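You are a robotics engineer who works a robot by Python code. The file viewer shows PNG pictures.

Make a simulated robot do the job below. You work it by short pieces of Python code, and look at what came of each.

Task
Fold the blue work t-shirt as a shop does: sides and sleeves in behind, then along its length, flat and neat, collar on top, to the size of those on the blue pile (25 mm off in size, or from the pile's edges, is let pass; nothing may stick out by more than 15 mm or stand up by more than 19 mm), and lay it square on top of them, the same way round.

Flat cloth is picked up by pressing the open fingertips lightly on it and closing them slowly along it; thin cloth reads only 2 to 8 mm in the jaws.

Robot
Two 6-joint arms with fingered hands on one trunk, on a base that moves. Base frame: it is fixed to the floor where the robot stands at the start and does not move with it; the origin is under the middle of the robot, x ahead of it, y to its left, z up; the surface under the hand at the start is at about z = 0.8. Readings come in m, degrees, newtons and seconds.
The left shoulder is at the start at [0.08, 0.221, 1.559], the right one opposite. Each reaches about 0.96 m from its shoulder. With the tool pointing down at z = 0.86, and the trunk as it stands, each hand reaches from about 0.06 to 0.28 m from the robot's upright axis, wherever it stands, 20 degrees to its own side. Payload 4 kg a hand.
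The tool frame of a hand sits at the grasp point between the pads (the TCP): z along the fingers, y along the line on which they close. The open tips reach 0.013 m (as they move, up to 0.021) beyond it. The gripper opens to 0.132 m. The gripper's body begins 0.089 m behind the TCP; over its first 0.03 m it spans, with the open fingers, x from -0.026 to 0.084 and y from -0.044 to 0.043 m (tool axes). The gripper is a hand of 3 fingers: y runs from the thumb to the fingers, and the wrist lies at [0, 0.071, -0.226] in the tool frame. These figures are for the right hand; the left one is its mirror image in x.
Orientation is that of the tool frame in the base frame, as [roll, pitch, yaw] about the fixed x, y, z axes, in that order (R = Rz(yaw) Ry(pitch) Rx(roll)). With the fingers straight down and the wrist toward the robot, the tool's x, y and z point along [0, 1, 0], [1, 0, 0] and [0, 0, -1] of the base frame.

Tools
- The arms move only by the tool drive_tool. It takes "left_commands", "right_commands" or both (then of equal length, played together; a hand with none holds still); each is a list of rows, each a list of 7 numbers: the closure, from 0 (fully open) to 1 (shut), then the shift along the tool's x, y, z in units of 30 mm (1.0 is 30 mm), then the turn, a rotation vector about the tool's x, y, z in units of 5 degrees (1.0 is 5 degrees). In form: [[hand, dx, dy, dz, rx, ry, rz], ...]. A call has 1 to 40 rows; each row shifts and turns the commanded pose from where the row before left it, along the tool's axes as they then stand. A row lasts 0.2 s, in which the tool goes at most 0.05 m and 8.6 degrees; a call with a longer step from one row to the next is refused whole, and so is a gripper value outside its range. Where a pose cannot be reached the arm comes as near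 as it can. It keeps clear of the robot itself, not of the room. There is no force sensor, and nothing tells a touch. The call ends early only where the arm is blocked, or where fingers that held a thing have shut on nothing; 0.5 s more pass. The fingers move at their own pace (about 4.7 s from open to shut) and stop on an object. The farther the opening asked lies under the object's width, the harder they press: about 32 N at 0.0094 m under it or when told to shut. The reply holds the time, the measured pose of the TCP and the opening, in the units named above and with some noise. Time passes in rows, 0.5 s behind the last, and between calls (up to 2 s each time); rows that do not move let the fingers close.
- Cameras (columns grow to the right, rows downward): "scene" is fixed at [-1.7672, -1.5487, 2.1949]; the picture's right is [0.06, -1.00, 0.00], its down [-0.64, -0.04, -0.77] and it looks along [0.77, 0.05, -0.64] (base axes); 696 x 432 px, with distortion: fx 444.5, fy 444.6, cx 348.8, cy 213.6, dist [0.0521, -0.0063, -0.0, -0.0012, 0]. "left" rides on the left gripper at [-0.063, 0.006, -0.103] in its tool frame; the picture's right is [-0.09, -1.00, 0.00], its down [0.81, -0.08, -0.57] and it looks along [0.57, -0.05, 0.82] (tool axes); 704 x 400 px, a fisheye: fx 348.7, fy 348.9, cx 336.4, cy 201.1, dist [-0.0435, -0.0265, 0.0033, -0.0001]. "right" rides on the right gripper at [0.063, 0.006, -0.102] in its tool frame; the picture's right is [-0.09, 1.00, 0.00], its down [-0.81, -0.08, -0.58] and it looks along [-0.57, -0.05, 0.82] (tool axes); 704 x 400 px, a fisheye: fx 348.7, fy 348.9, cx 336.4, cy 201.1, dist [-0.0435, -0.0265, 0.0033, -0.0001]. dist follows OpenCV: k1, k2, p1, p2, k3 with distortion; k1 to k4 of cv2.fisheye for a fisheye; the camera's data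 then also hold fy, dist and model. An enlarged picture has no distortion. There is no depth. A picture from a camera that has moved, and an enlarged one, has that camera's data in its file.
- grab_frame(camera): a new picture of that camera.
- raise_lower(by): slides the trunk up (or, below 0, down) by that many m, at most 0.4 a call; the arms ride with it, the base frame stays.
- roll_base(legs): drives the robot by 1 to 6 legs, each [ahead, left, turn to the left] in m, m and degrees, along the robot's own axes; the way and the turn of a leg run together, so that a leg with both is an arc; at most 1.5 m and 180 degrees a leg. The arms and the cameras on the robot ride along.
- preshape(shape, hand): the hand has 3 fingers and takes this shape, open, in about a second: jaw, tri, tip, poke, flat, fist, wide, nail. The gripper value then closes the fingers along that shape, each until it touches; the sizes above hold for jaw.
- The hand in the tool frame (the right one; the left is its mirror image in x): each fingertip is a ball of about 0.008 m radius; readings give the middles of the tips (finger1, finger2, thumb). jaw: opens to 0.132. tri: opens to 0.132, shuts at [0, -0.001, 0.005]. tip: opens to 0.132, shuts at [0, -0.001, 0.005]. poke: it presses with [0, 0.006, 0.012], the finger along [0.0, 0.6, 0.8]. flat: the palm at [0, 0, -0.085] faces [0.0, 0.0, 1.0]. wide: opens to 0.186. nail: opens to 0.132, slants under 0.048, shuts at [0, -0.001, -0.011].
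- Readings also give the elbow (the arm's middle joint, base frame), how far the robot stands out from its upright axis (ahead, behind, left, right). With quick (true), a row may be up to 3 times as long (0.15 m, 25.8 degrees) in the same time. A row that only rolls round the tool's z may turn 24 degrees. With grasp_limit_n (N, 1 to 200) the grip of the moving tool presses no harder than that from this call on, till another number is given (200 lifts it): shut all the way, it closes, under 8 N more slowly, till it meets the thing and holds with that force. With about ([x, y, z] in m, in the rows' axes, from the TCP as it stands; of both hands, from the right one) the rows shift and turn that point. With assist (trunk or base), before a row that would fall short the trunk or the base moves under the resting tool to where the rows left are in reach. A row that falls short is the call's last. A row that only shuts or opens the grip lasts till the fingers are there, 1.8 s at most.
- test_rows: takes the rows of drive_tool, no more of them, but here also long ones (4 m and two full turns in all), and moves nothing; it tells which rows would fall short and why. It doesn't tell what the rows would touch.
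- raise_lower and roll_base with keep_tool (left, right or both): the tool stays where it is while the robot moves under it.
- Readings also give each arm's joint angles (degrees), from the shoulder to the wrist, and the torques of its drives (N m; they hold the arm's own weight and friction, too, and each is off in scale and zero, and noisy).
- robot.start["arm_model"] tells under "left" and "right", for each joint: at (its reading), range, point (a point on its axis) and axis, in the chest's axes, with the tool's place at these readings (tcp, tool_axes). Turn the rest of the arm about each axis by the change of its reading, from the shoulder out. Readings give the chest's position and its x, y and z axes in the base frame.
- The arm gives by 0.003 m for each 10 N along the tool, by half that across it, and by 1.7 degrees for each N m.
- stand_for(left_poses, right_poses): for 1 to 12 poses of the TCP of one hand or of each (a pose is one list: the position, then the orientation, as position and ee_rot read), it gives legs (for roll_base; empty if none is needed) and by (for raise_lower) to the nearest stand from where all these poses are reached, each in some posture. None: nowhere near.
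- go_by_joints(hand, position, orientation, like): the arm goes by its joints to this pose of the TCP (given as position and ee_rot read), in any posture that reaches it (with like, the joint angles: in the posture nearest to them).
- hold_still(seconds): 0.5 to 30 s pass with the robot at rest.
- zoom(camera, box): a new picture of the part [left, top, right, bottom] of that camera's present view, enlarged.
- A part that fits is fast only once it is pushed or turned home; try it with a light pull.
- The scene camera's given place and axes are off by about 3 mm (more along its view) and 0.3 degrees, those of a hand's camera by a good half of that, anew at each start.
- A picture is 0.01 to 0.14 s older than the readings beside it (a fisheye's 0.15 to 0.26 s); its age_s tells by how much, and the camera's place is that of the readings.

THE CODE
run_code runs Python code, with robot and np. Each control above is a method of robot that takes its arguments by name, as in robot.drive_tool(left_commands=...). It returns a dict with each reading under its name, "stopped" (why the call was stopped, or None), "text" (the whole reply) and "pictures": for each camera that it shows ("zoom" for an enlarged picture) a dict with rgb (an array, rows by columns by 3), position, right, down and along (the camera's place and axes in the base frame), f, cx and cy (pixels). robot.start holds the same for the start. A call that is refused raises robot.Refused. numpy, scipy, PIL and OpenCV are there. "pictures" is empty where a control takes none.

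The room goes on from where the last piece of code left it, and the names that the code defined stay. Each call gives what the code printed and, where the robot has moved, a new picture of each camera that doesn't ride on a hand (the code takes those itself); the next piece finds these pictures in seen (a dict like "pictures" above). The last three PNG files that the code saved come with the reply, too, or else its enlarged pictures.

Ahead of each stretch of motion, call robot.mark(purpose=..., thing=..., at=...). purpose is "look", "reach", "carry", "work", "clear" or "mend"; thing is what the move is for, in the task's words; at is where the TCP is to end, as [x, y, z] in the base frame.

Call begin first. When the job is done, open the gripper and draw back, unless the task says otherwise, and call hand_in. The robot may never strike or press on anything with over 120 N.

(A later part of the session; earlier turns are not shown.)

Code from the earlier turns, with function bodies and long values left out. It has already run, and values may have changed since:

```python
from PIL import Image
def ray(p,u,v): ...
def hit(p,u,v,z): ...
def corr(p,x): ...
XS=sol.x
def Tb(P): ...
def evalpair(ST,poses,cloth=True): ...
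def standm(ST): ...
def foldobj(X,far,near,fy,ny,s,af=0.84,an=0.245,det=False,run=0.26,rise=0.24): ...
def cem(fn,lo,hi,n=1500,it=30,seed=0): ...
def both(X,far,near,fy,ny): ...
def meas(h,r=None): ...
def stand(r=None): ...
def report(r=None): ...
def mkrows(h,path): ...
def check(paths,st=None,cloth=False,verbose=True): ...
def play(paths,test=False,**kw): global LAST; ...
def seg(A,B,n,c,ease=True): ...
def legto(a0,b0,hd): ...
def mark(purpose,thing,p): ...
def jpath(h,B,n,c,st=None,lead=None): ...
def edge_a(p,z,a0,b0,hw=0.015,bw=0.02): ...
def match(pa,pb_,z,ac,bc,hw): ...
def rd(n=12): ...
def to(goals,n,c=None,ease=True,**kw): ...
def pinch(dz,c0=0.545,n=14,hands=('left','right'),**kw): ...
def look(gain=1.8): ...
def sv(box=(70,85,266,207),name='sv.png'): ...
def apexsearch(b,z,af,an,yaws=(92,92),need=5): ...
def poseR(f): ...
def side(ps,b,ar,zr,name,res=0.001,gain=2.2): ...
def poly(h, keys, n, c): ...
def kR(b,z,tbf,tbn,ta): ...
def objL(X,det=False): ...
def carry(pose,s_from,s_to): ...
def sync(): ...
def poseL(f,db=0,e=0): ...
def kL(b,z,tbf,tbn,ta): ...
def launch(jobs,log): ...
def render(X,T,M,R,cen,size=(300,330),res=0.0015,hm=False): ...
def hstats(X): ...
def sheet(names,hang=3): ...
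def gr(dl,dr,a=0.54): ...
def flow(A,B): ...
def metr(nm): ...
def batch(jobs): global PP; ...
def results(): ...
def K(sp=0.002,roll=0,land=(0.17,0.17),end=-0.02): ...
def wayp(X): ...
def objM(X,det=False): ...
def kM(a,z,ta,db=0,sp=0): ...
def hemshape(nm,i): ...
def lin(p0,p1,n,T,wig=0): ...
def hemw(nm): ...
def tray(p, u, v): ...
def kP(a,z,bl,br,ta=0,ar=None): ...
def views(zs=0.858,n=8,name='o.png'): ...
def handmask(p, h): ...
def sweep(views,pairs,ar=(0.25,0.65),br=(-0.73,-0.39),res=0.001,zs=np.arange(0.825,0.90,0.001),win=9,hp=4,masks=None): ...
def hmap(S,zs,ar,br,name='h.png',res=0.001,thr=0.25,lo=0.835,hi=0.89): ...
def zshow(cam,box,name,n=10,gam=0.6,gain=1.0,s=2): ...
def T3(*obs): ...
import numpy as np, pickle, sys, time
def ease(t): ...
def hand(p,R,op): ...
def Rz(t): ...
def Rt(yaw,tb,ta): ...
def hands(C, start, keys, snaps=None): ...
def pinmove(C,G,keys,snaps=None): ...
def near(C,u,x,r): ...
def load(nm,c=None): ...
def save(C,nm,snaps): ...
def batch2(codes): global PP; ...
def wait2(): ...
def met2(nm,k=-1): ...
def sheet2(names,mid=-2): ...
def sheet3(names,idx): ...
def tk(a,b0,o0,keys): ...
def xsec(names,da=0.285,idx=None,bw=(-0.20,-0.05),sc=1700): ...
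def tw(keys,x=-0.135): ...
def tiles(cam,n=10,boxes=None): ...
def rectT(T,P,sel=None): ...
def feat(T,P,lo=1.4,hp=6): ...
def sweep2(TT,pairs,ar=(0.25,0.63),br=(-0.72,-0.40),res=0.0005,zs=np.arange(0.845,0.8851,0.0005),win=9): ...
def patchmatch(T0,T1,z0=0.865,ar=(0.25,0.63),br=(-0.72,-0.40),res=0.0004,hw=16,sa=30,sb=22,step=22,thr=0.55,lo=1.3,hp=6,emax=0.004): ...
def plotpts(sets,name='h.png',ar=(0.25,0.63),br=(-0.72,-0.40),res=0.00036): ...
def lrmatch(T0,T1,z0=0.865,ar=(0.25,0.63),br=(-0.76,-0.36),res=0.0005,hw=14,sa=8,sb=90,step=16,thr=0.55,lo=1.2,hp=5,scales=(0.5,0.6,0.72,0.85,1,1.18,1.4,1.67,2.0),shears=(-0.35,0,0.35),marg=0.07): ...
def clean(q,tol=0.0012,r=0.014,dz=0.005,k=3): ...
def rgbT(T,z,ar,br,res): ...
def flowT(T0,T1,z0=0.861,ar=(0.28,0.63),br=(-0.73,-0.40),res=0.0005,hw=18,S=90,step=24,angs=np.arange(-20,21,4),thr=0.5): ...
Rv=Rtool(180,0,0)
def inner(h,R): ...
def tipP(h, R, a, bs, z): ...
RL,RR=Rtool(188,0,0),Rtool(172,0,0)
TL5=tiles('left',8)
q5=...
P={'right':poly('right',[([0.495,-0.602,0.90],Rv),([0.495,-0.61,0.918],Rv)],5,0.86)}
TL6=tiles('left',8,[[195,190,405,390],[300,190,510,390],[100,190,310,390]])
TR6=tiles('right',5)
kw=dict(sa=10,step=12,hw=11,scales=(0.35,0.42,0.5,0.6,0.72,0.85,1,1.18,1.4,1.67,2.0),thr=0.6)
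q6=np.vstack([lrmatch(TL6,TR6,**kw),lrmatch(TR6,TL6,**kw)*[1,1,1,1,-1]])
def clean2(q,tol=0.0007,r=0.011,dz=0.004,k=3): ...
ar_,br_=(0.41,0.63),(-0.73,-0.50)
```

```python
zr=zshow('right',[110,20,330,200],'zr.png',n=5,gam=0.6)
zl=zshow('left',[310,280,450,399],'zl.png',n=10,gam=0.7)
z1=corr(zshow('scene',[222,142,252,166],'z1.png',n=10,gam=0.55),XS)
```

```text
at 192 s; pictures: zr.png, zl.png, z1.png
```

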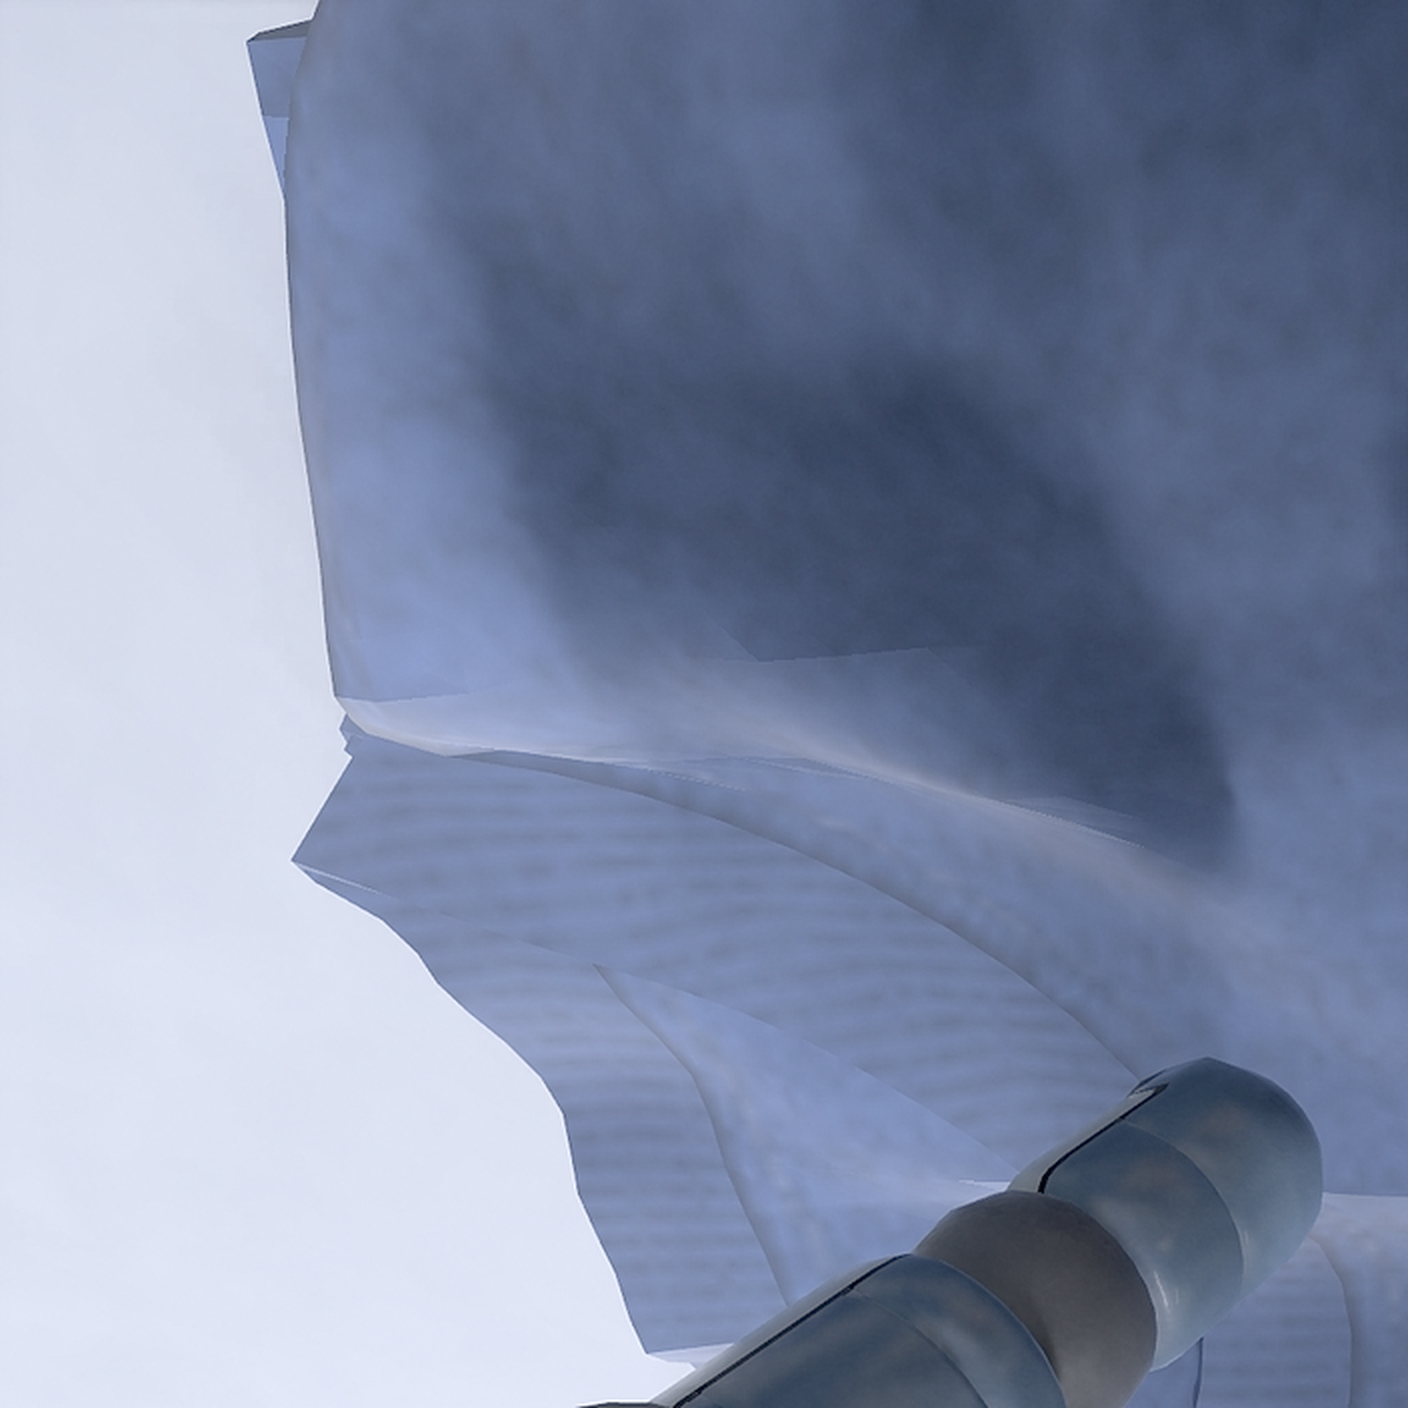

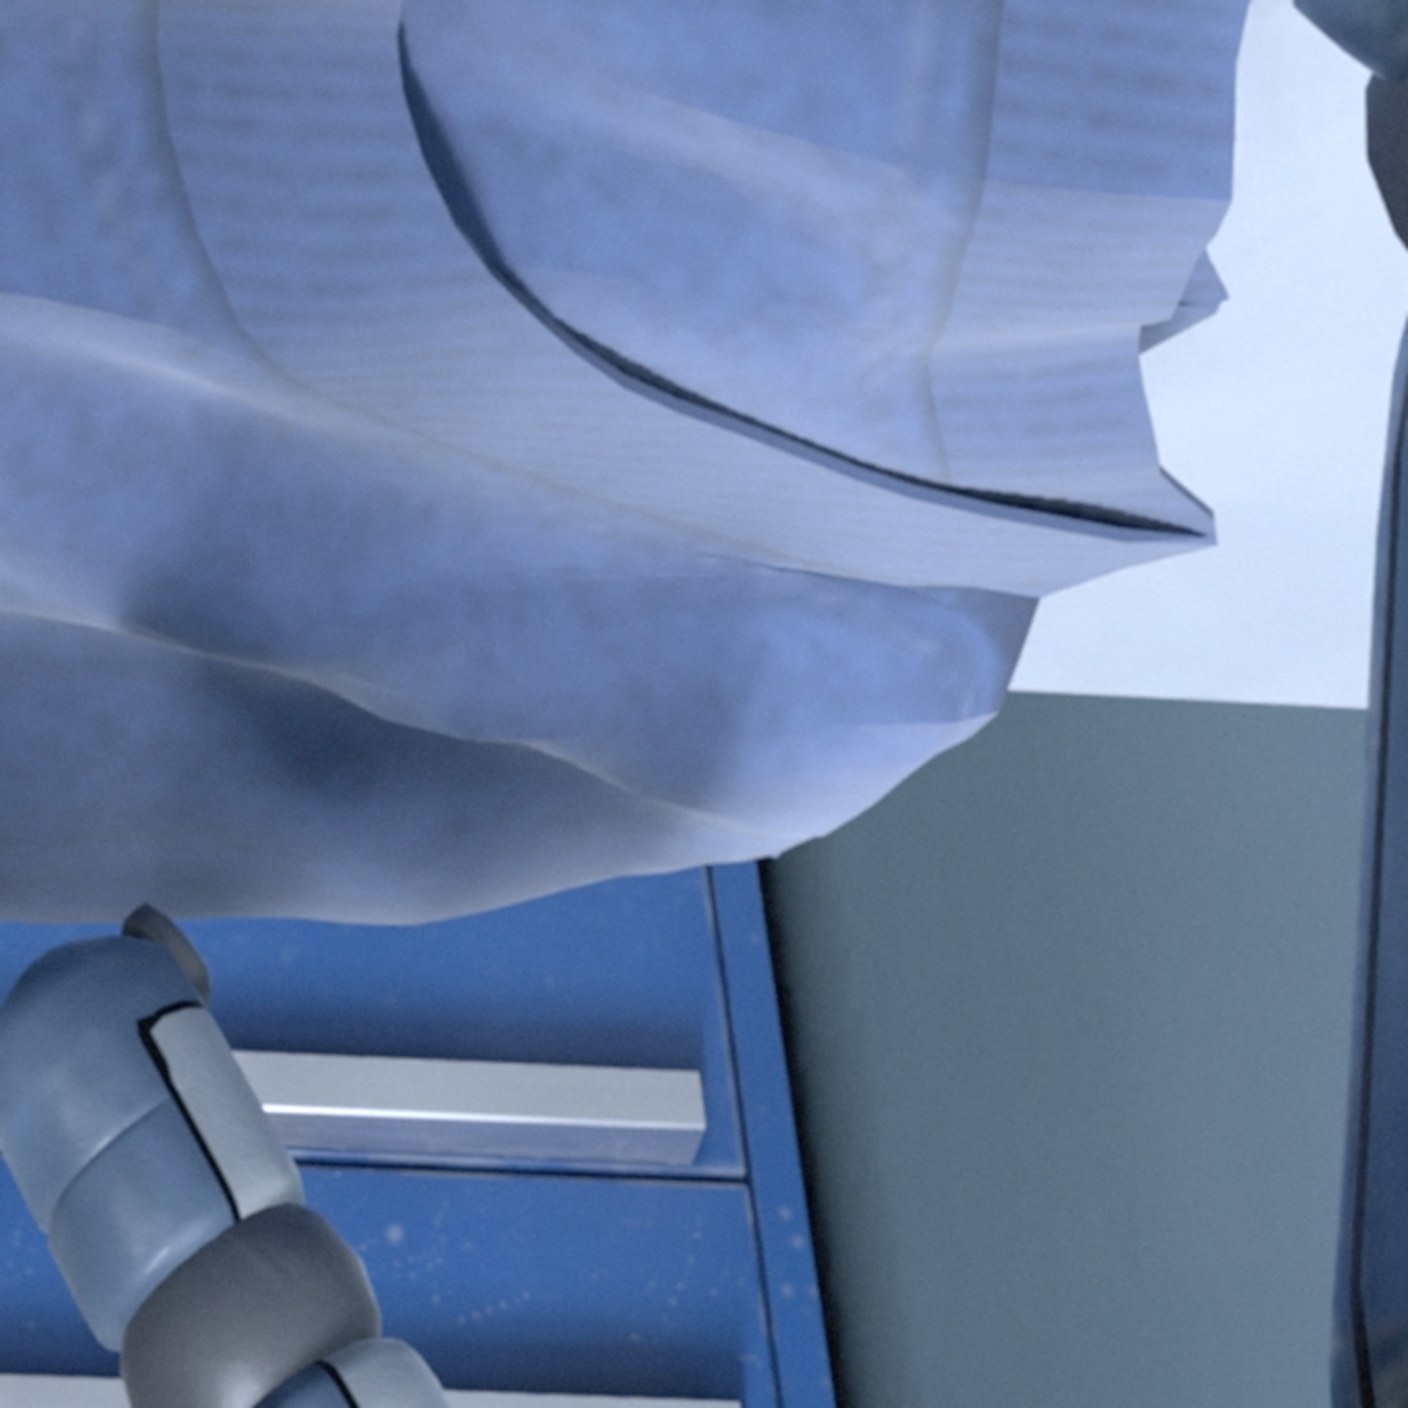

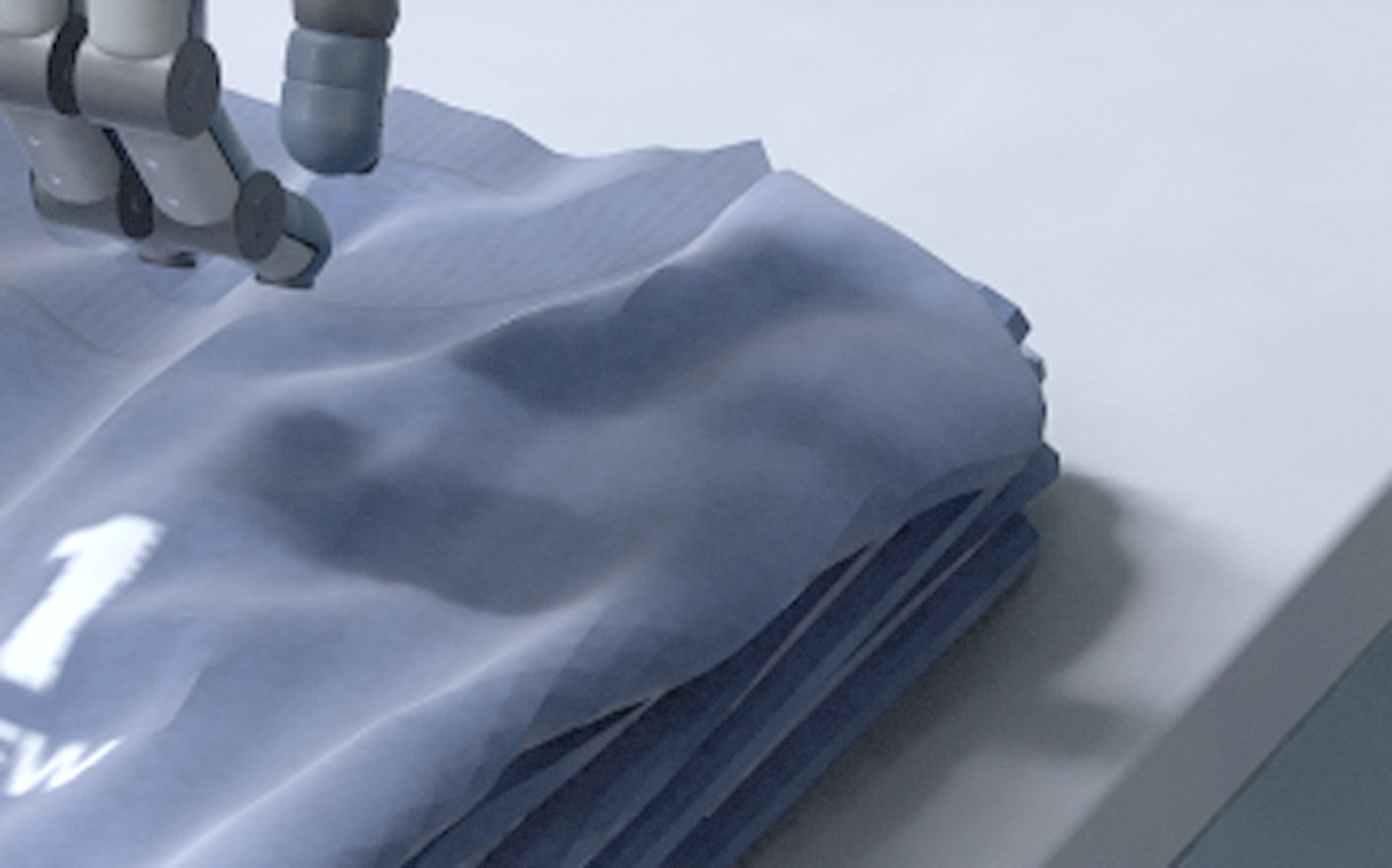

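```python
def atb(p,u,v,b):
    d=Tb(p['position']+ray(p,u,v))-Tb(p['position']); c=Tb(p['position']); return c+d*(b-c[1])/d[1]
for u,v in ((997,714),(900,785),(825,835),(760,838),(680,815),(530,745),(390,718),(250,668),(120,630)):
    print((u,v),[atb(zl,u/2,v/2,b)[[0,2]].round(4) for b in (-0.625,-0.635,-0.645,-0.655)])
for u,v in ((338,697),(480,750),(650,755),(800,750),(950,795),(1120,838)):
    print('R line',(u,v),Tb(hit(zr,u/2,v/2,0.866)).round(4))
print('seam top',T3((zr,338/2,697/2),(zl,997/2,714/2)))
print('collar peak',T3((zr,293/2,860/2),(zl,1217/2,543/2)))
print('neck apex',T3((zr,647/2,1353/2),(z1,400/2,88/2)))
print('crease pt',T3((zr,757/2,660/2),(z1,660/2,268/2)),T3((zr,928/2,649/2),(z1,622/2,312/2)))
```

```text
(997, 714) [array([0.5917, 0.8706]), array([0.5955, 0.8646]), array([0.5992, 0.8587]), array([0.603 , 0.8527])]
(900, 785) [array([0.5814, 0.8778]), array([0.5847, 0.8721]), array([0.588 , 0.8665]), array([0.5914, 0.8608])]
(825, 835) [array([0.5737, 0.8827]), array([0.5768, 0.8773]), array([0.5798, 0.8718]), array([0.5828, 0.8663])]
(760, 838) [array([0.5679, 0.8833]), array([0.5706, 0.8778]), array([0.5734, 0.8724]), array([0.5762, 0.8669])]
(680, 815) [array([0.561 , 0.8816]), array([0.5635, 0.8761]), array([0.566 , 0.8706]), array([0.5685, 0.865 ])]
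(530, 745) [array([0.5481, 0.8759]), array([0.5501, 0.8701]), array([0.5521, 0.8644]), array([0.5541, 0.8586])]
(390, 718) [array([0.5356, 0.8741]), array([0.5371, 0.8682]), array([0.5386, 0.8624]), array([0.54  , 0.8566])]
(250, 668) [array([0.523, 0.87 ]), array([0.524, 0.864]), array([0.5249, 0.858 ]), array([0.5259, 0.852 ])]
(120, 630) [array([0.5111, 0.867 ]), array([0.5116, 0.8609]), array([0.5121, 0.8548]), array([0.5126, 0.8487])]
R line (338, 697) [ 0.5977 -0.6428  0.866 ]
R line (480, 750) [ 0.5863 -0.6366  0.866 ]
R line (650, 755) [ 0.5698 -0.6346  0.866 ]
R line (800, 750) [ 0.5549 -0.6337  0.866 ]
R line (950, 795) [ 0.5415 -0.6279  0.866 ]
R line (1120, 838) [ 0.5254 -0.622   0.866 ]
seam top (array([ 0.5993, -0.642 ,  0.8613]), array([0.0014, 0.0014]))
collar peak (array([ 0.6185, -0.6243,  0.8532]), array([0.0016, 0.0016]))
neck apex (array([ 0.6034, -0.559 ,  0.8599]), array([0.0008, 0.0008]))
crease pt (array([ 0.5564, -0.6418,  0.865 ]), array([0.0004, 0.0004])) (array([ 0.5405, -0.642 ,  0.8649]), array([0.0007, 0.0007]))
at 192 s; pictures: none, as the robot has not moved
```

```python
KR=[([0.545,-0.641,0.908],RR),([0.557,-0.646,0.888],RR),([0.557,-0.640,0.857],RR)]
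P={'right':poly('right',KR,8,0.86)}
P['right']+=[P['right'][-1]]*2
m,G=check(P,verbose=False); print(m.round(0))
r=play(P,test=True)
assert 'every row is in reach' in r['text']
mark('work','blue work t-shirt',[0.557,-0.640,0.857])
r=play(P)
V=views(n=4)
```

```text
[9. 9. 9. 9. 9. 9. 9. 9. 9. 9.]
every row is in reach
right fingertips at the last pose, as now bent (base frame): [[0.354, -0.765, 0.852], [0.363, -0.743, 0.852], [0.391, -0.768, 0.852]]
t 194.3 stopped None stand [-0.042 -0.566  1.     1.55 ]
left [ 0.5057 -0.4403  0.9156] err mm [ 0.7 -0.3  0.6] deg [ 0.1 -0.1  0.3] open 0.019 tipz [0.9113 0.911  0.9119] q [-14.4, 5.0, 0.0, 85.0, -11.3, -51.1, -162.4] tq [-0.41, 10.73, -0.82, 6.61, -0.46, 0.58, -0.16]
right [ 0.5578 -0.6393  0.8603] err mm [0.8 0.7 3.3] deg [0.1 0.2 0.2] open 0.0204 tipz [0.8561 0.8548 0.8576] q [-18.4, 17.8, 0.0, 58.5, -25.6, -42.6, -138.9] tq [-0.96, 11.97, 0.8, 4.42, 0.46, 0.67, 0.22]
at 194 s; pictures: scene, o.png, hands.png, sv.png
```

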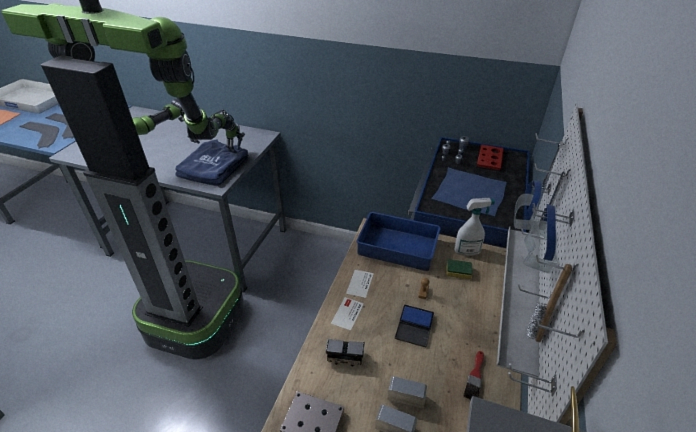

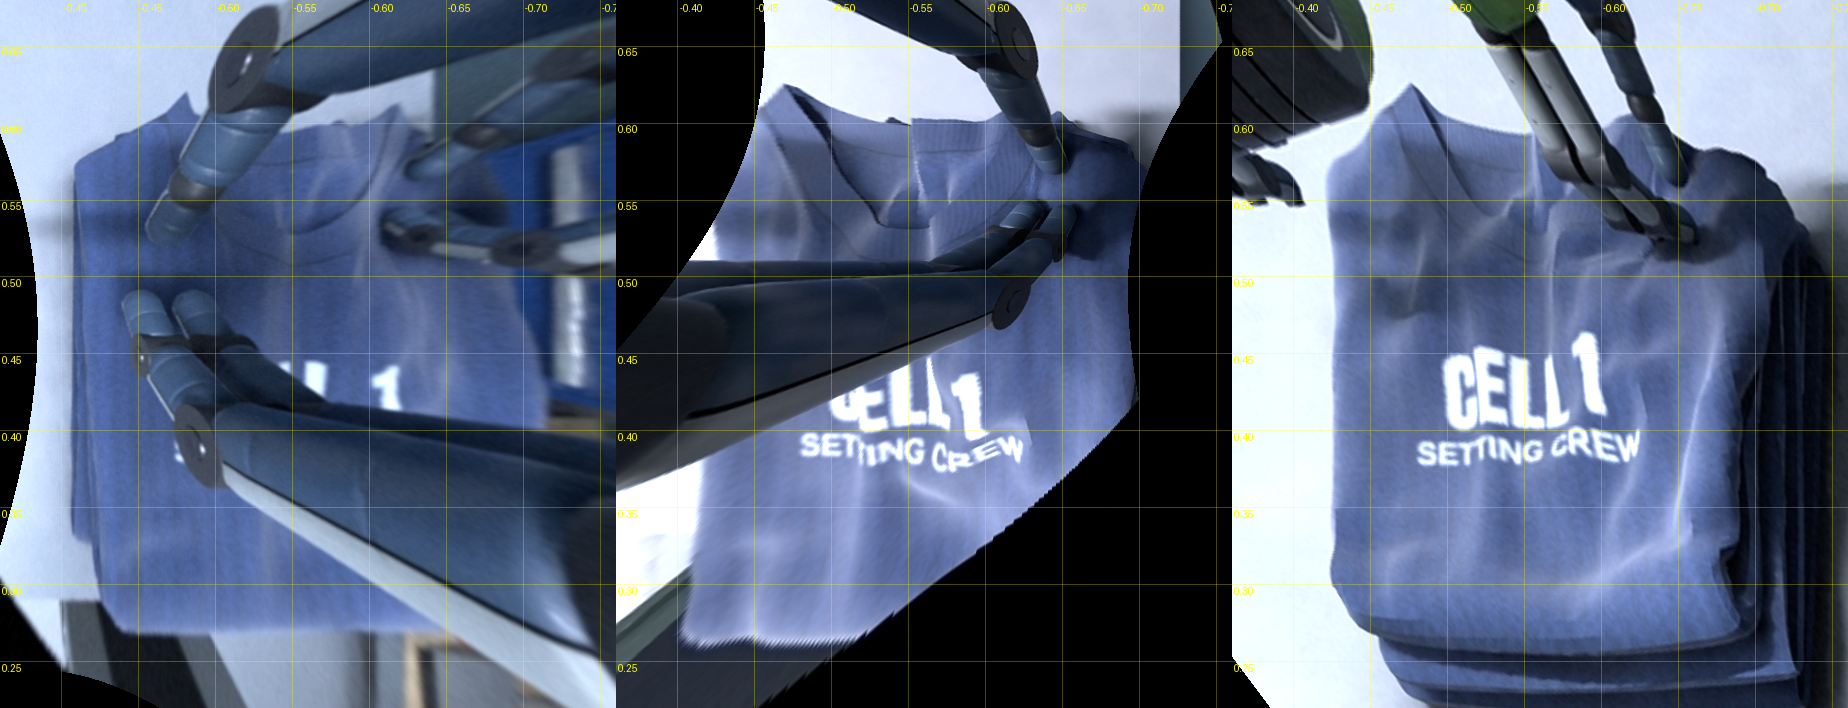

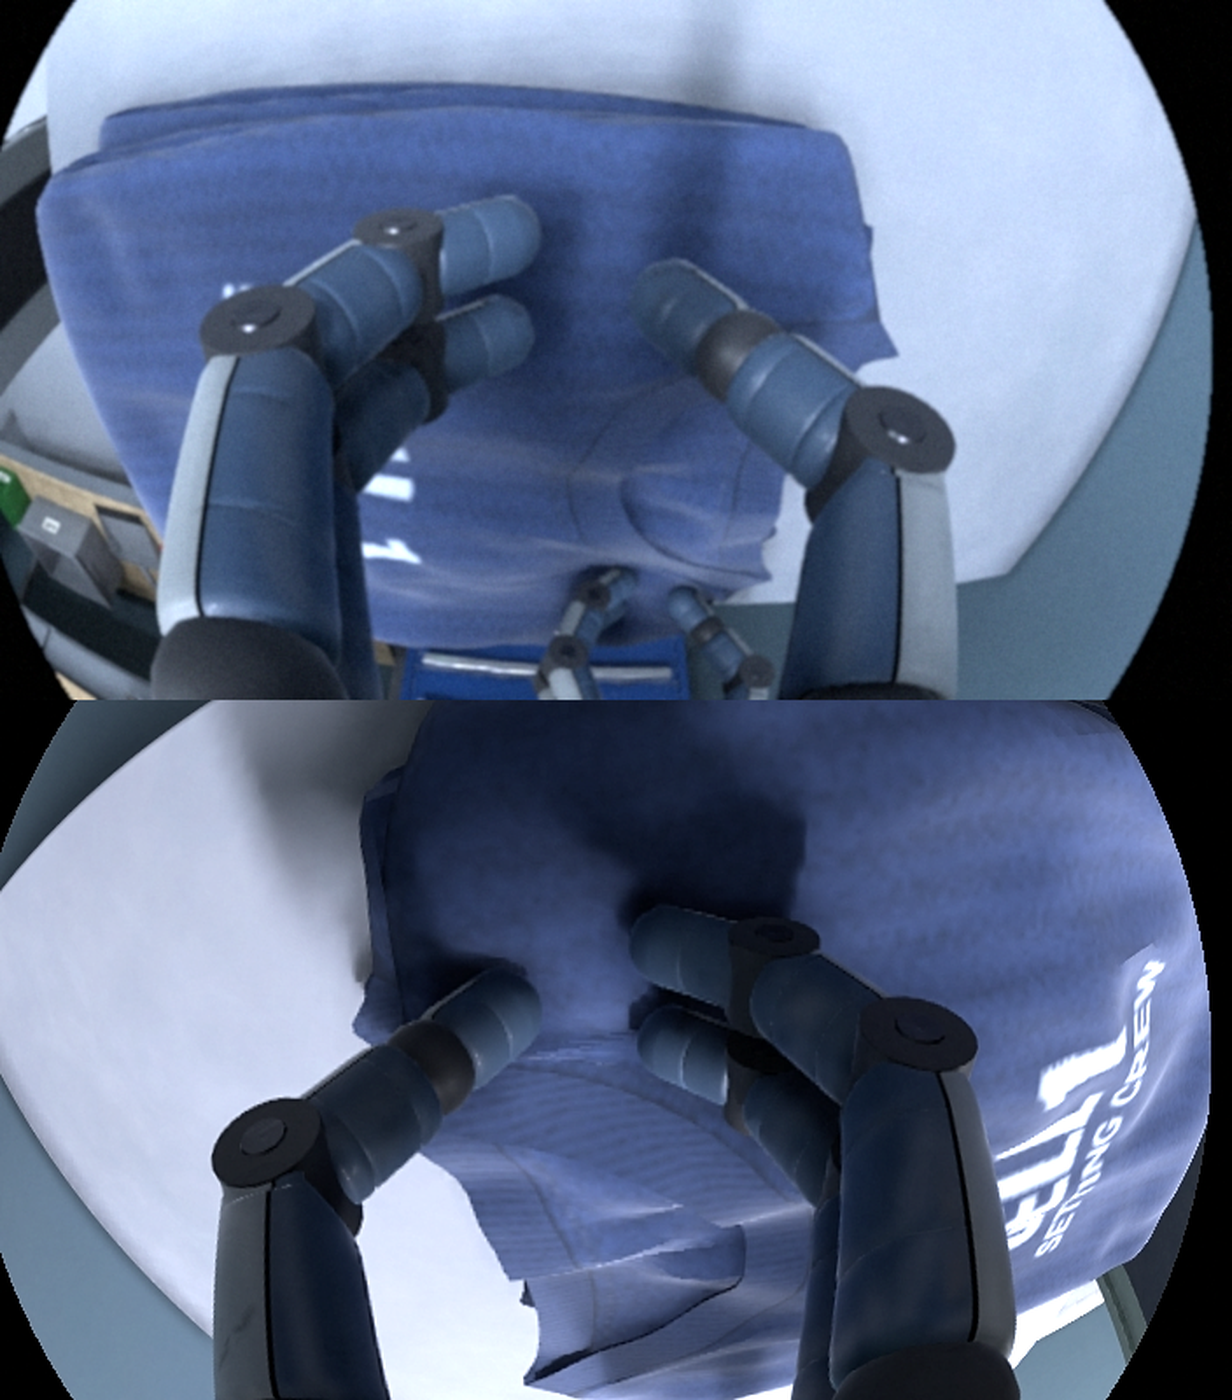

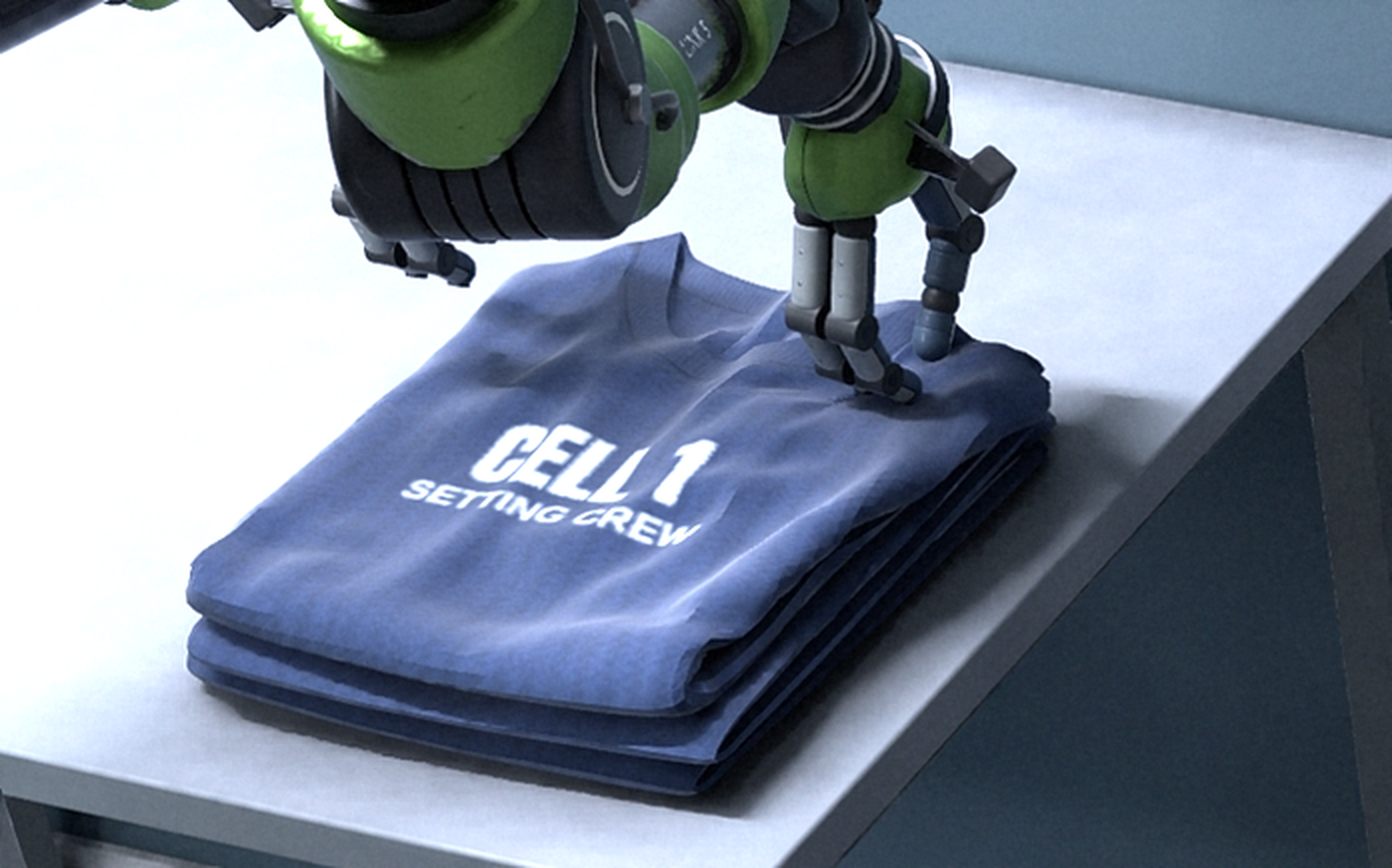

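```python
P={'right':poly('right',[([0.557,-0.640,0.904],RR),([0.505,-0.678,0.918],Rv)],7,0.86)}
m,G=check(P,verbose=False); print(m.min())
mark('clear','blue work t-shirt',[0.505,-0.678,0.918])
r=play(P)
TL7=tiles('left',8); TR7=tiles('right',5)
q7=np.vstack([lrmatch(TL7,TR7,**kw),lrmatch(TR7,TL7,**kw)*[1,1,1,1,-1]])
V=views(n=4)
plotpts([clean2(q7)])
im=np.array(Image.open('h.png')); o=np.array(Image.open('o.png'))[:,616:1232]; o=np.array(Image.fromarray(o).resize((int(616*im.shape[0]/o.shape[0]),im.shape[0]))); Image.fromarray(np.hstack([im,o])).save('h.png')
```

```text
9.370012680381933
t 196.2 stopped None stand [-0.041 -0.566  1.1    1.55 ]
left [ 0.5059 -0.4401  0.9155] err mm [ 0.9 -0.1  0.5] deg [ 0.1 -0.1  0.3] open 0.019 tipz [0.9112 0.9109 0.9118] q [-14.4, 4.9, 0.0, 85.1, -11.3, -51.2, -162.4] tq [-0.84, 11.25, -0.74, 6.47, -0.58, 0.63, -0.07]
right [ 0.5049 -0.6764  0.9189] err mm [-0.1  1.6  0.9] deg [ 0.1 -0.2 -0.1] open 0.0173 tipz [0.9131 0.9133 0.9151] q [-14.8, 4.0, 0.0, 86.7, -12.9, -52.2, -159.7] tq [0.29, 10.07, 0.84, 6.53, -0.16, 0.29, -0.01]
inl 486 [0.0015 0.0002 0.0042]
at 196 s; pictures: scene, hands.png, sv.png, h.png
```

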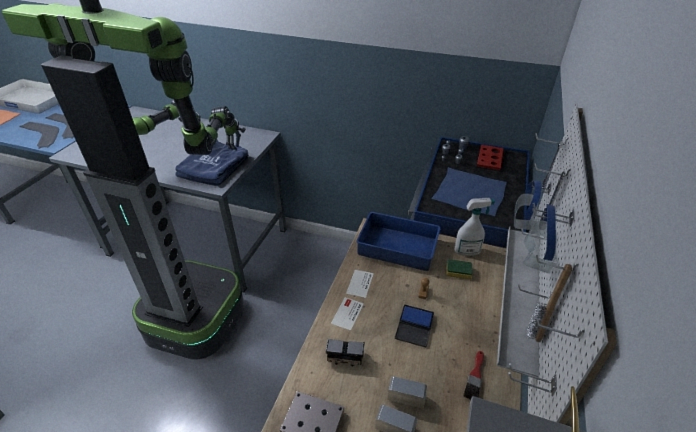

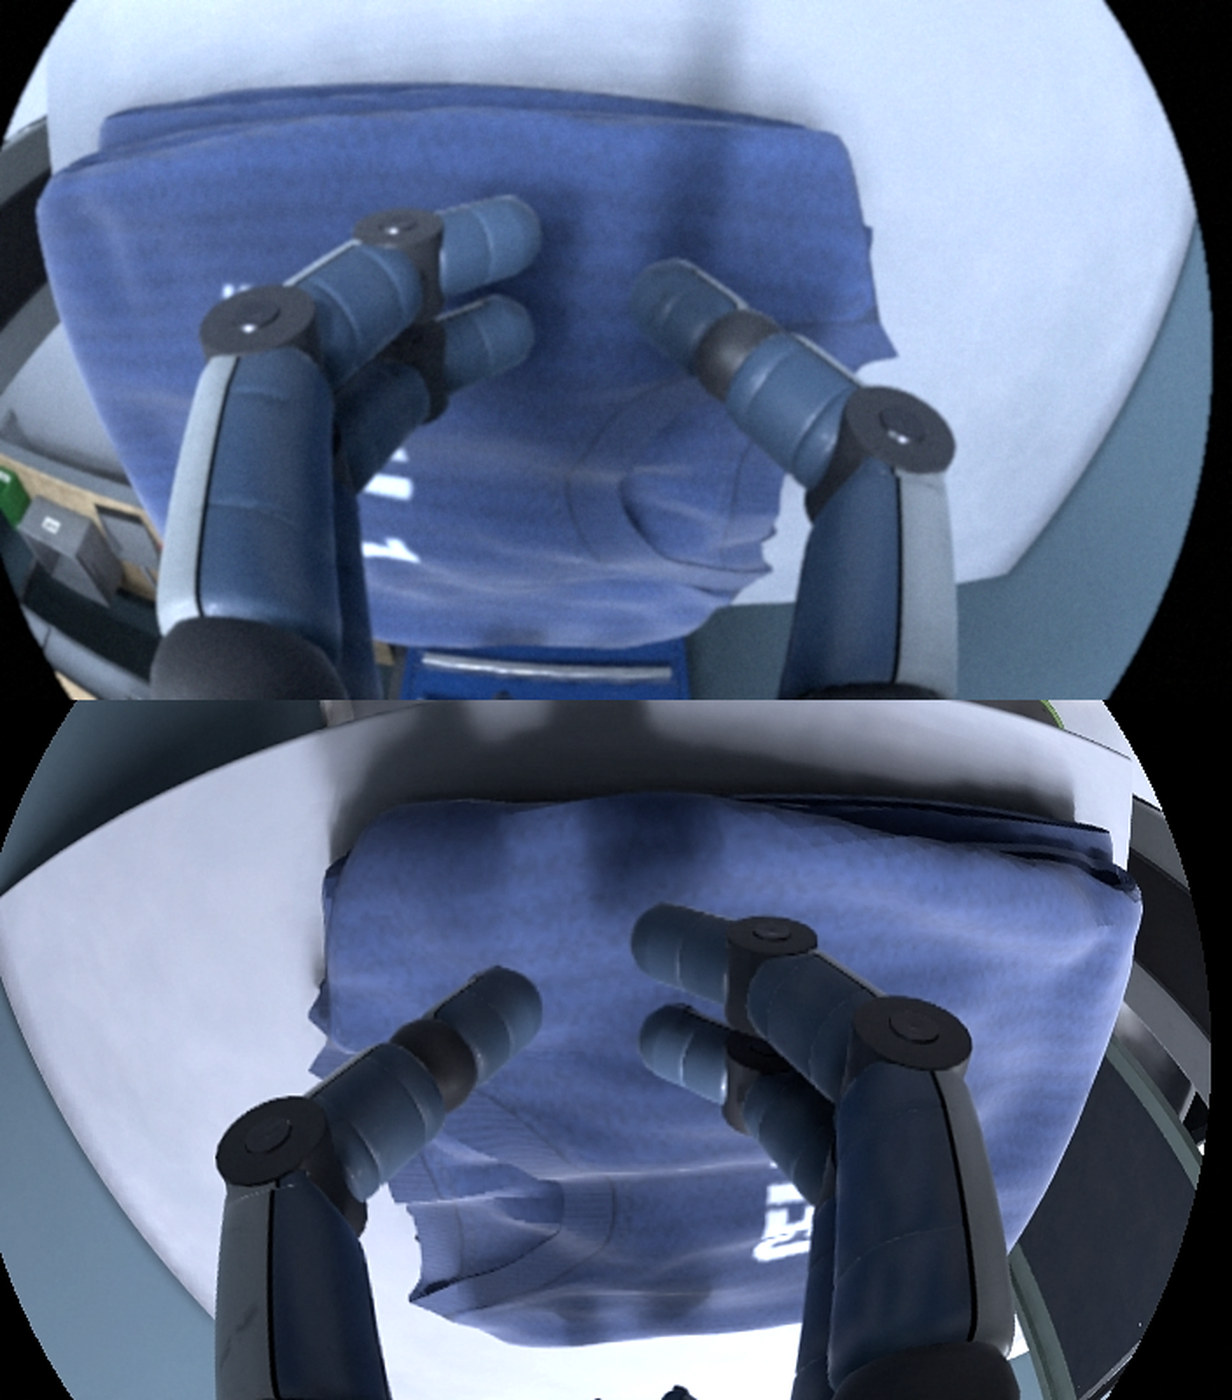

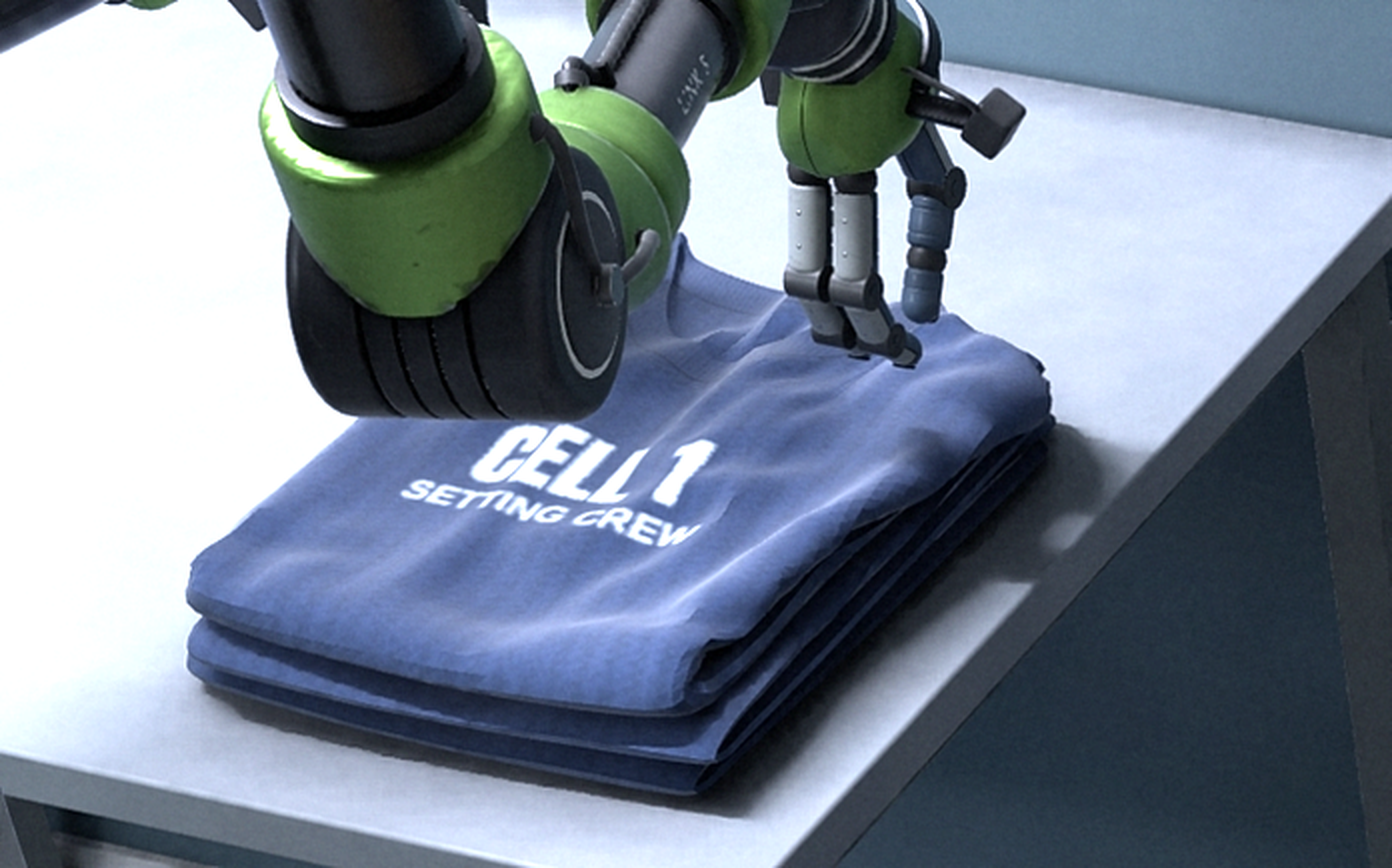

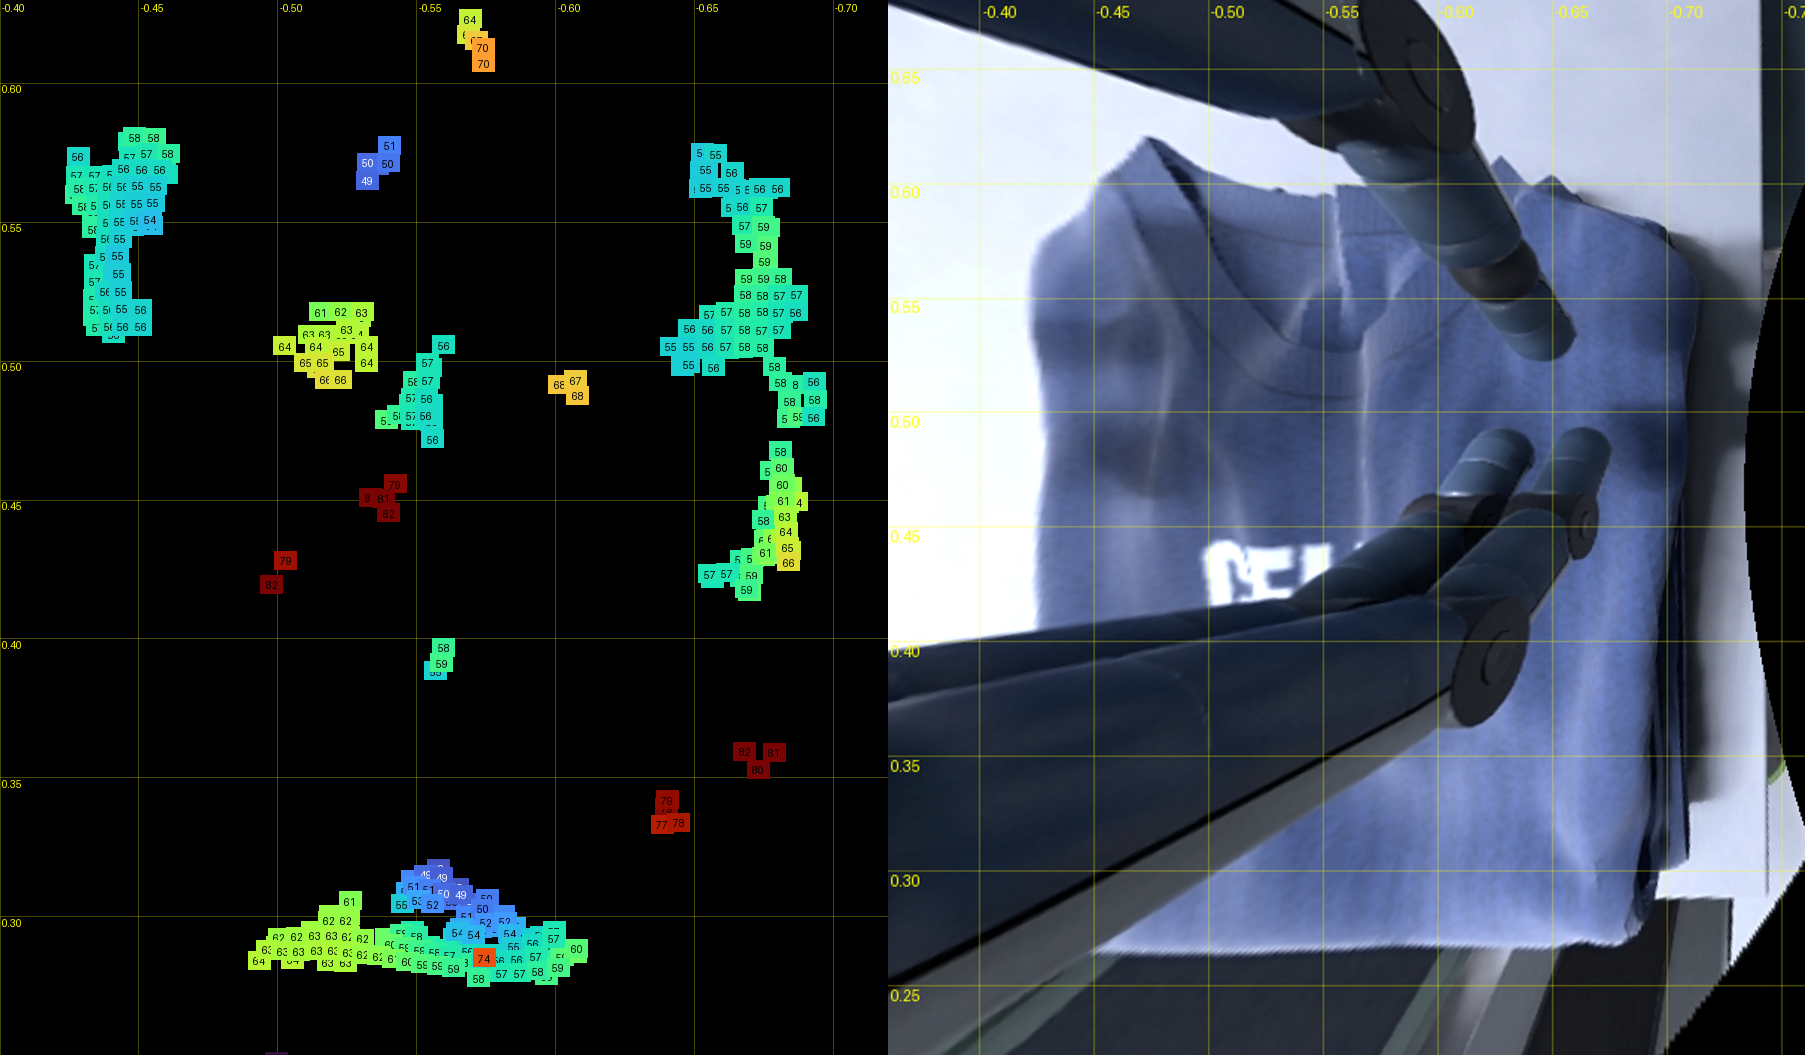

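```python
z2=zshow('right',[140,0,440,200],'z2.png',n=4,gam=0.5)
z3=zshow('left',[330,20,530,200],'z3.png',n=6,gam=0.7)
zl=zshow('left',[220,230,460,399],'zl.png',n=8,gam=0.7)
```

```text
at 196 s; pictures: z2.png, z3.png, zl.png
```

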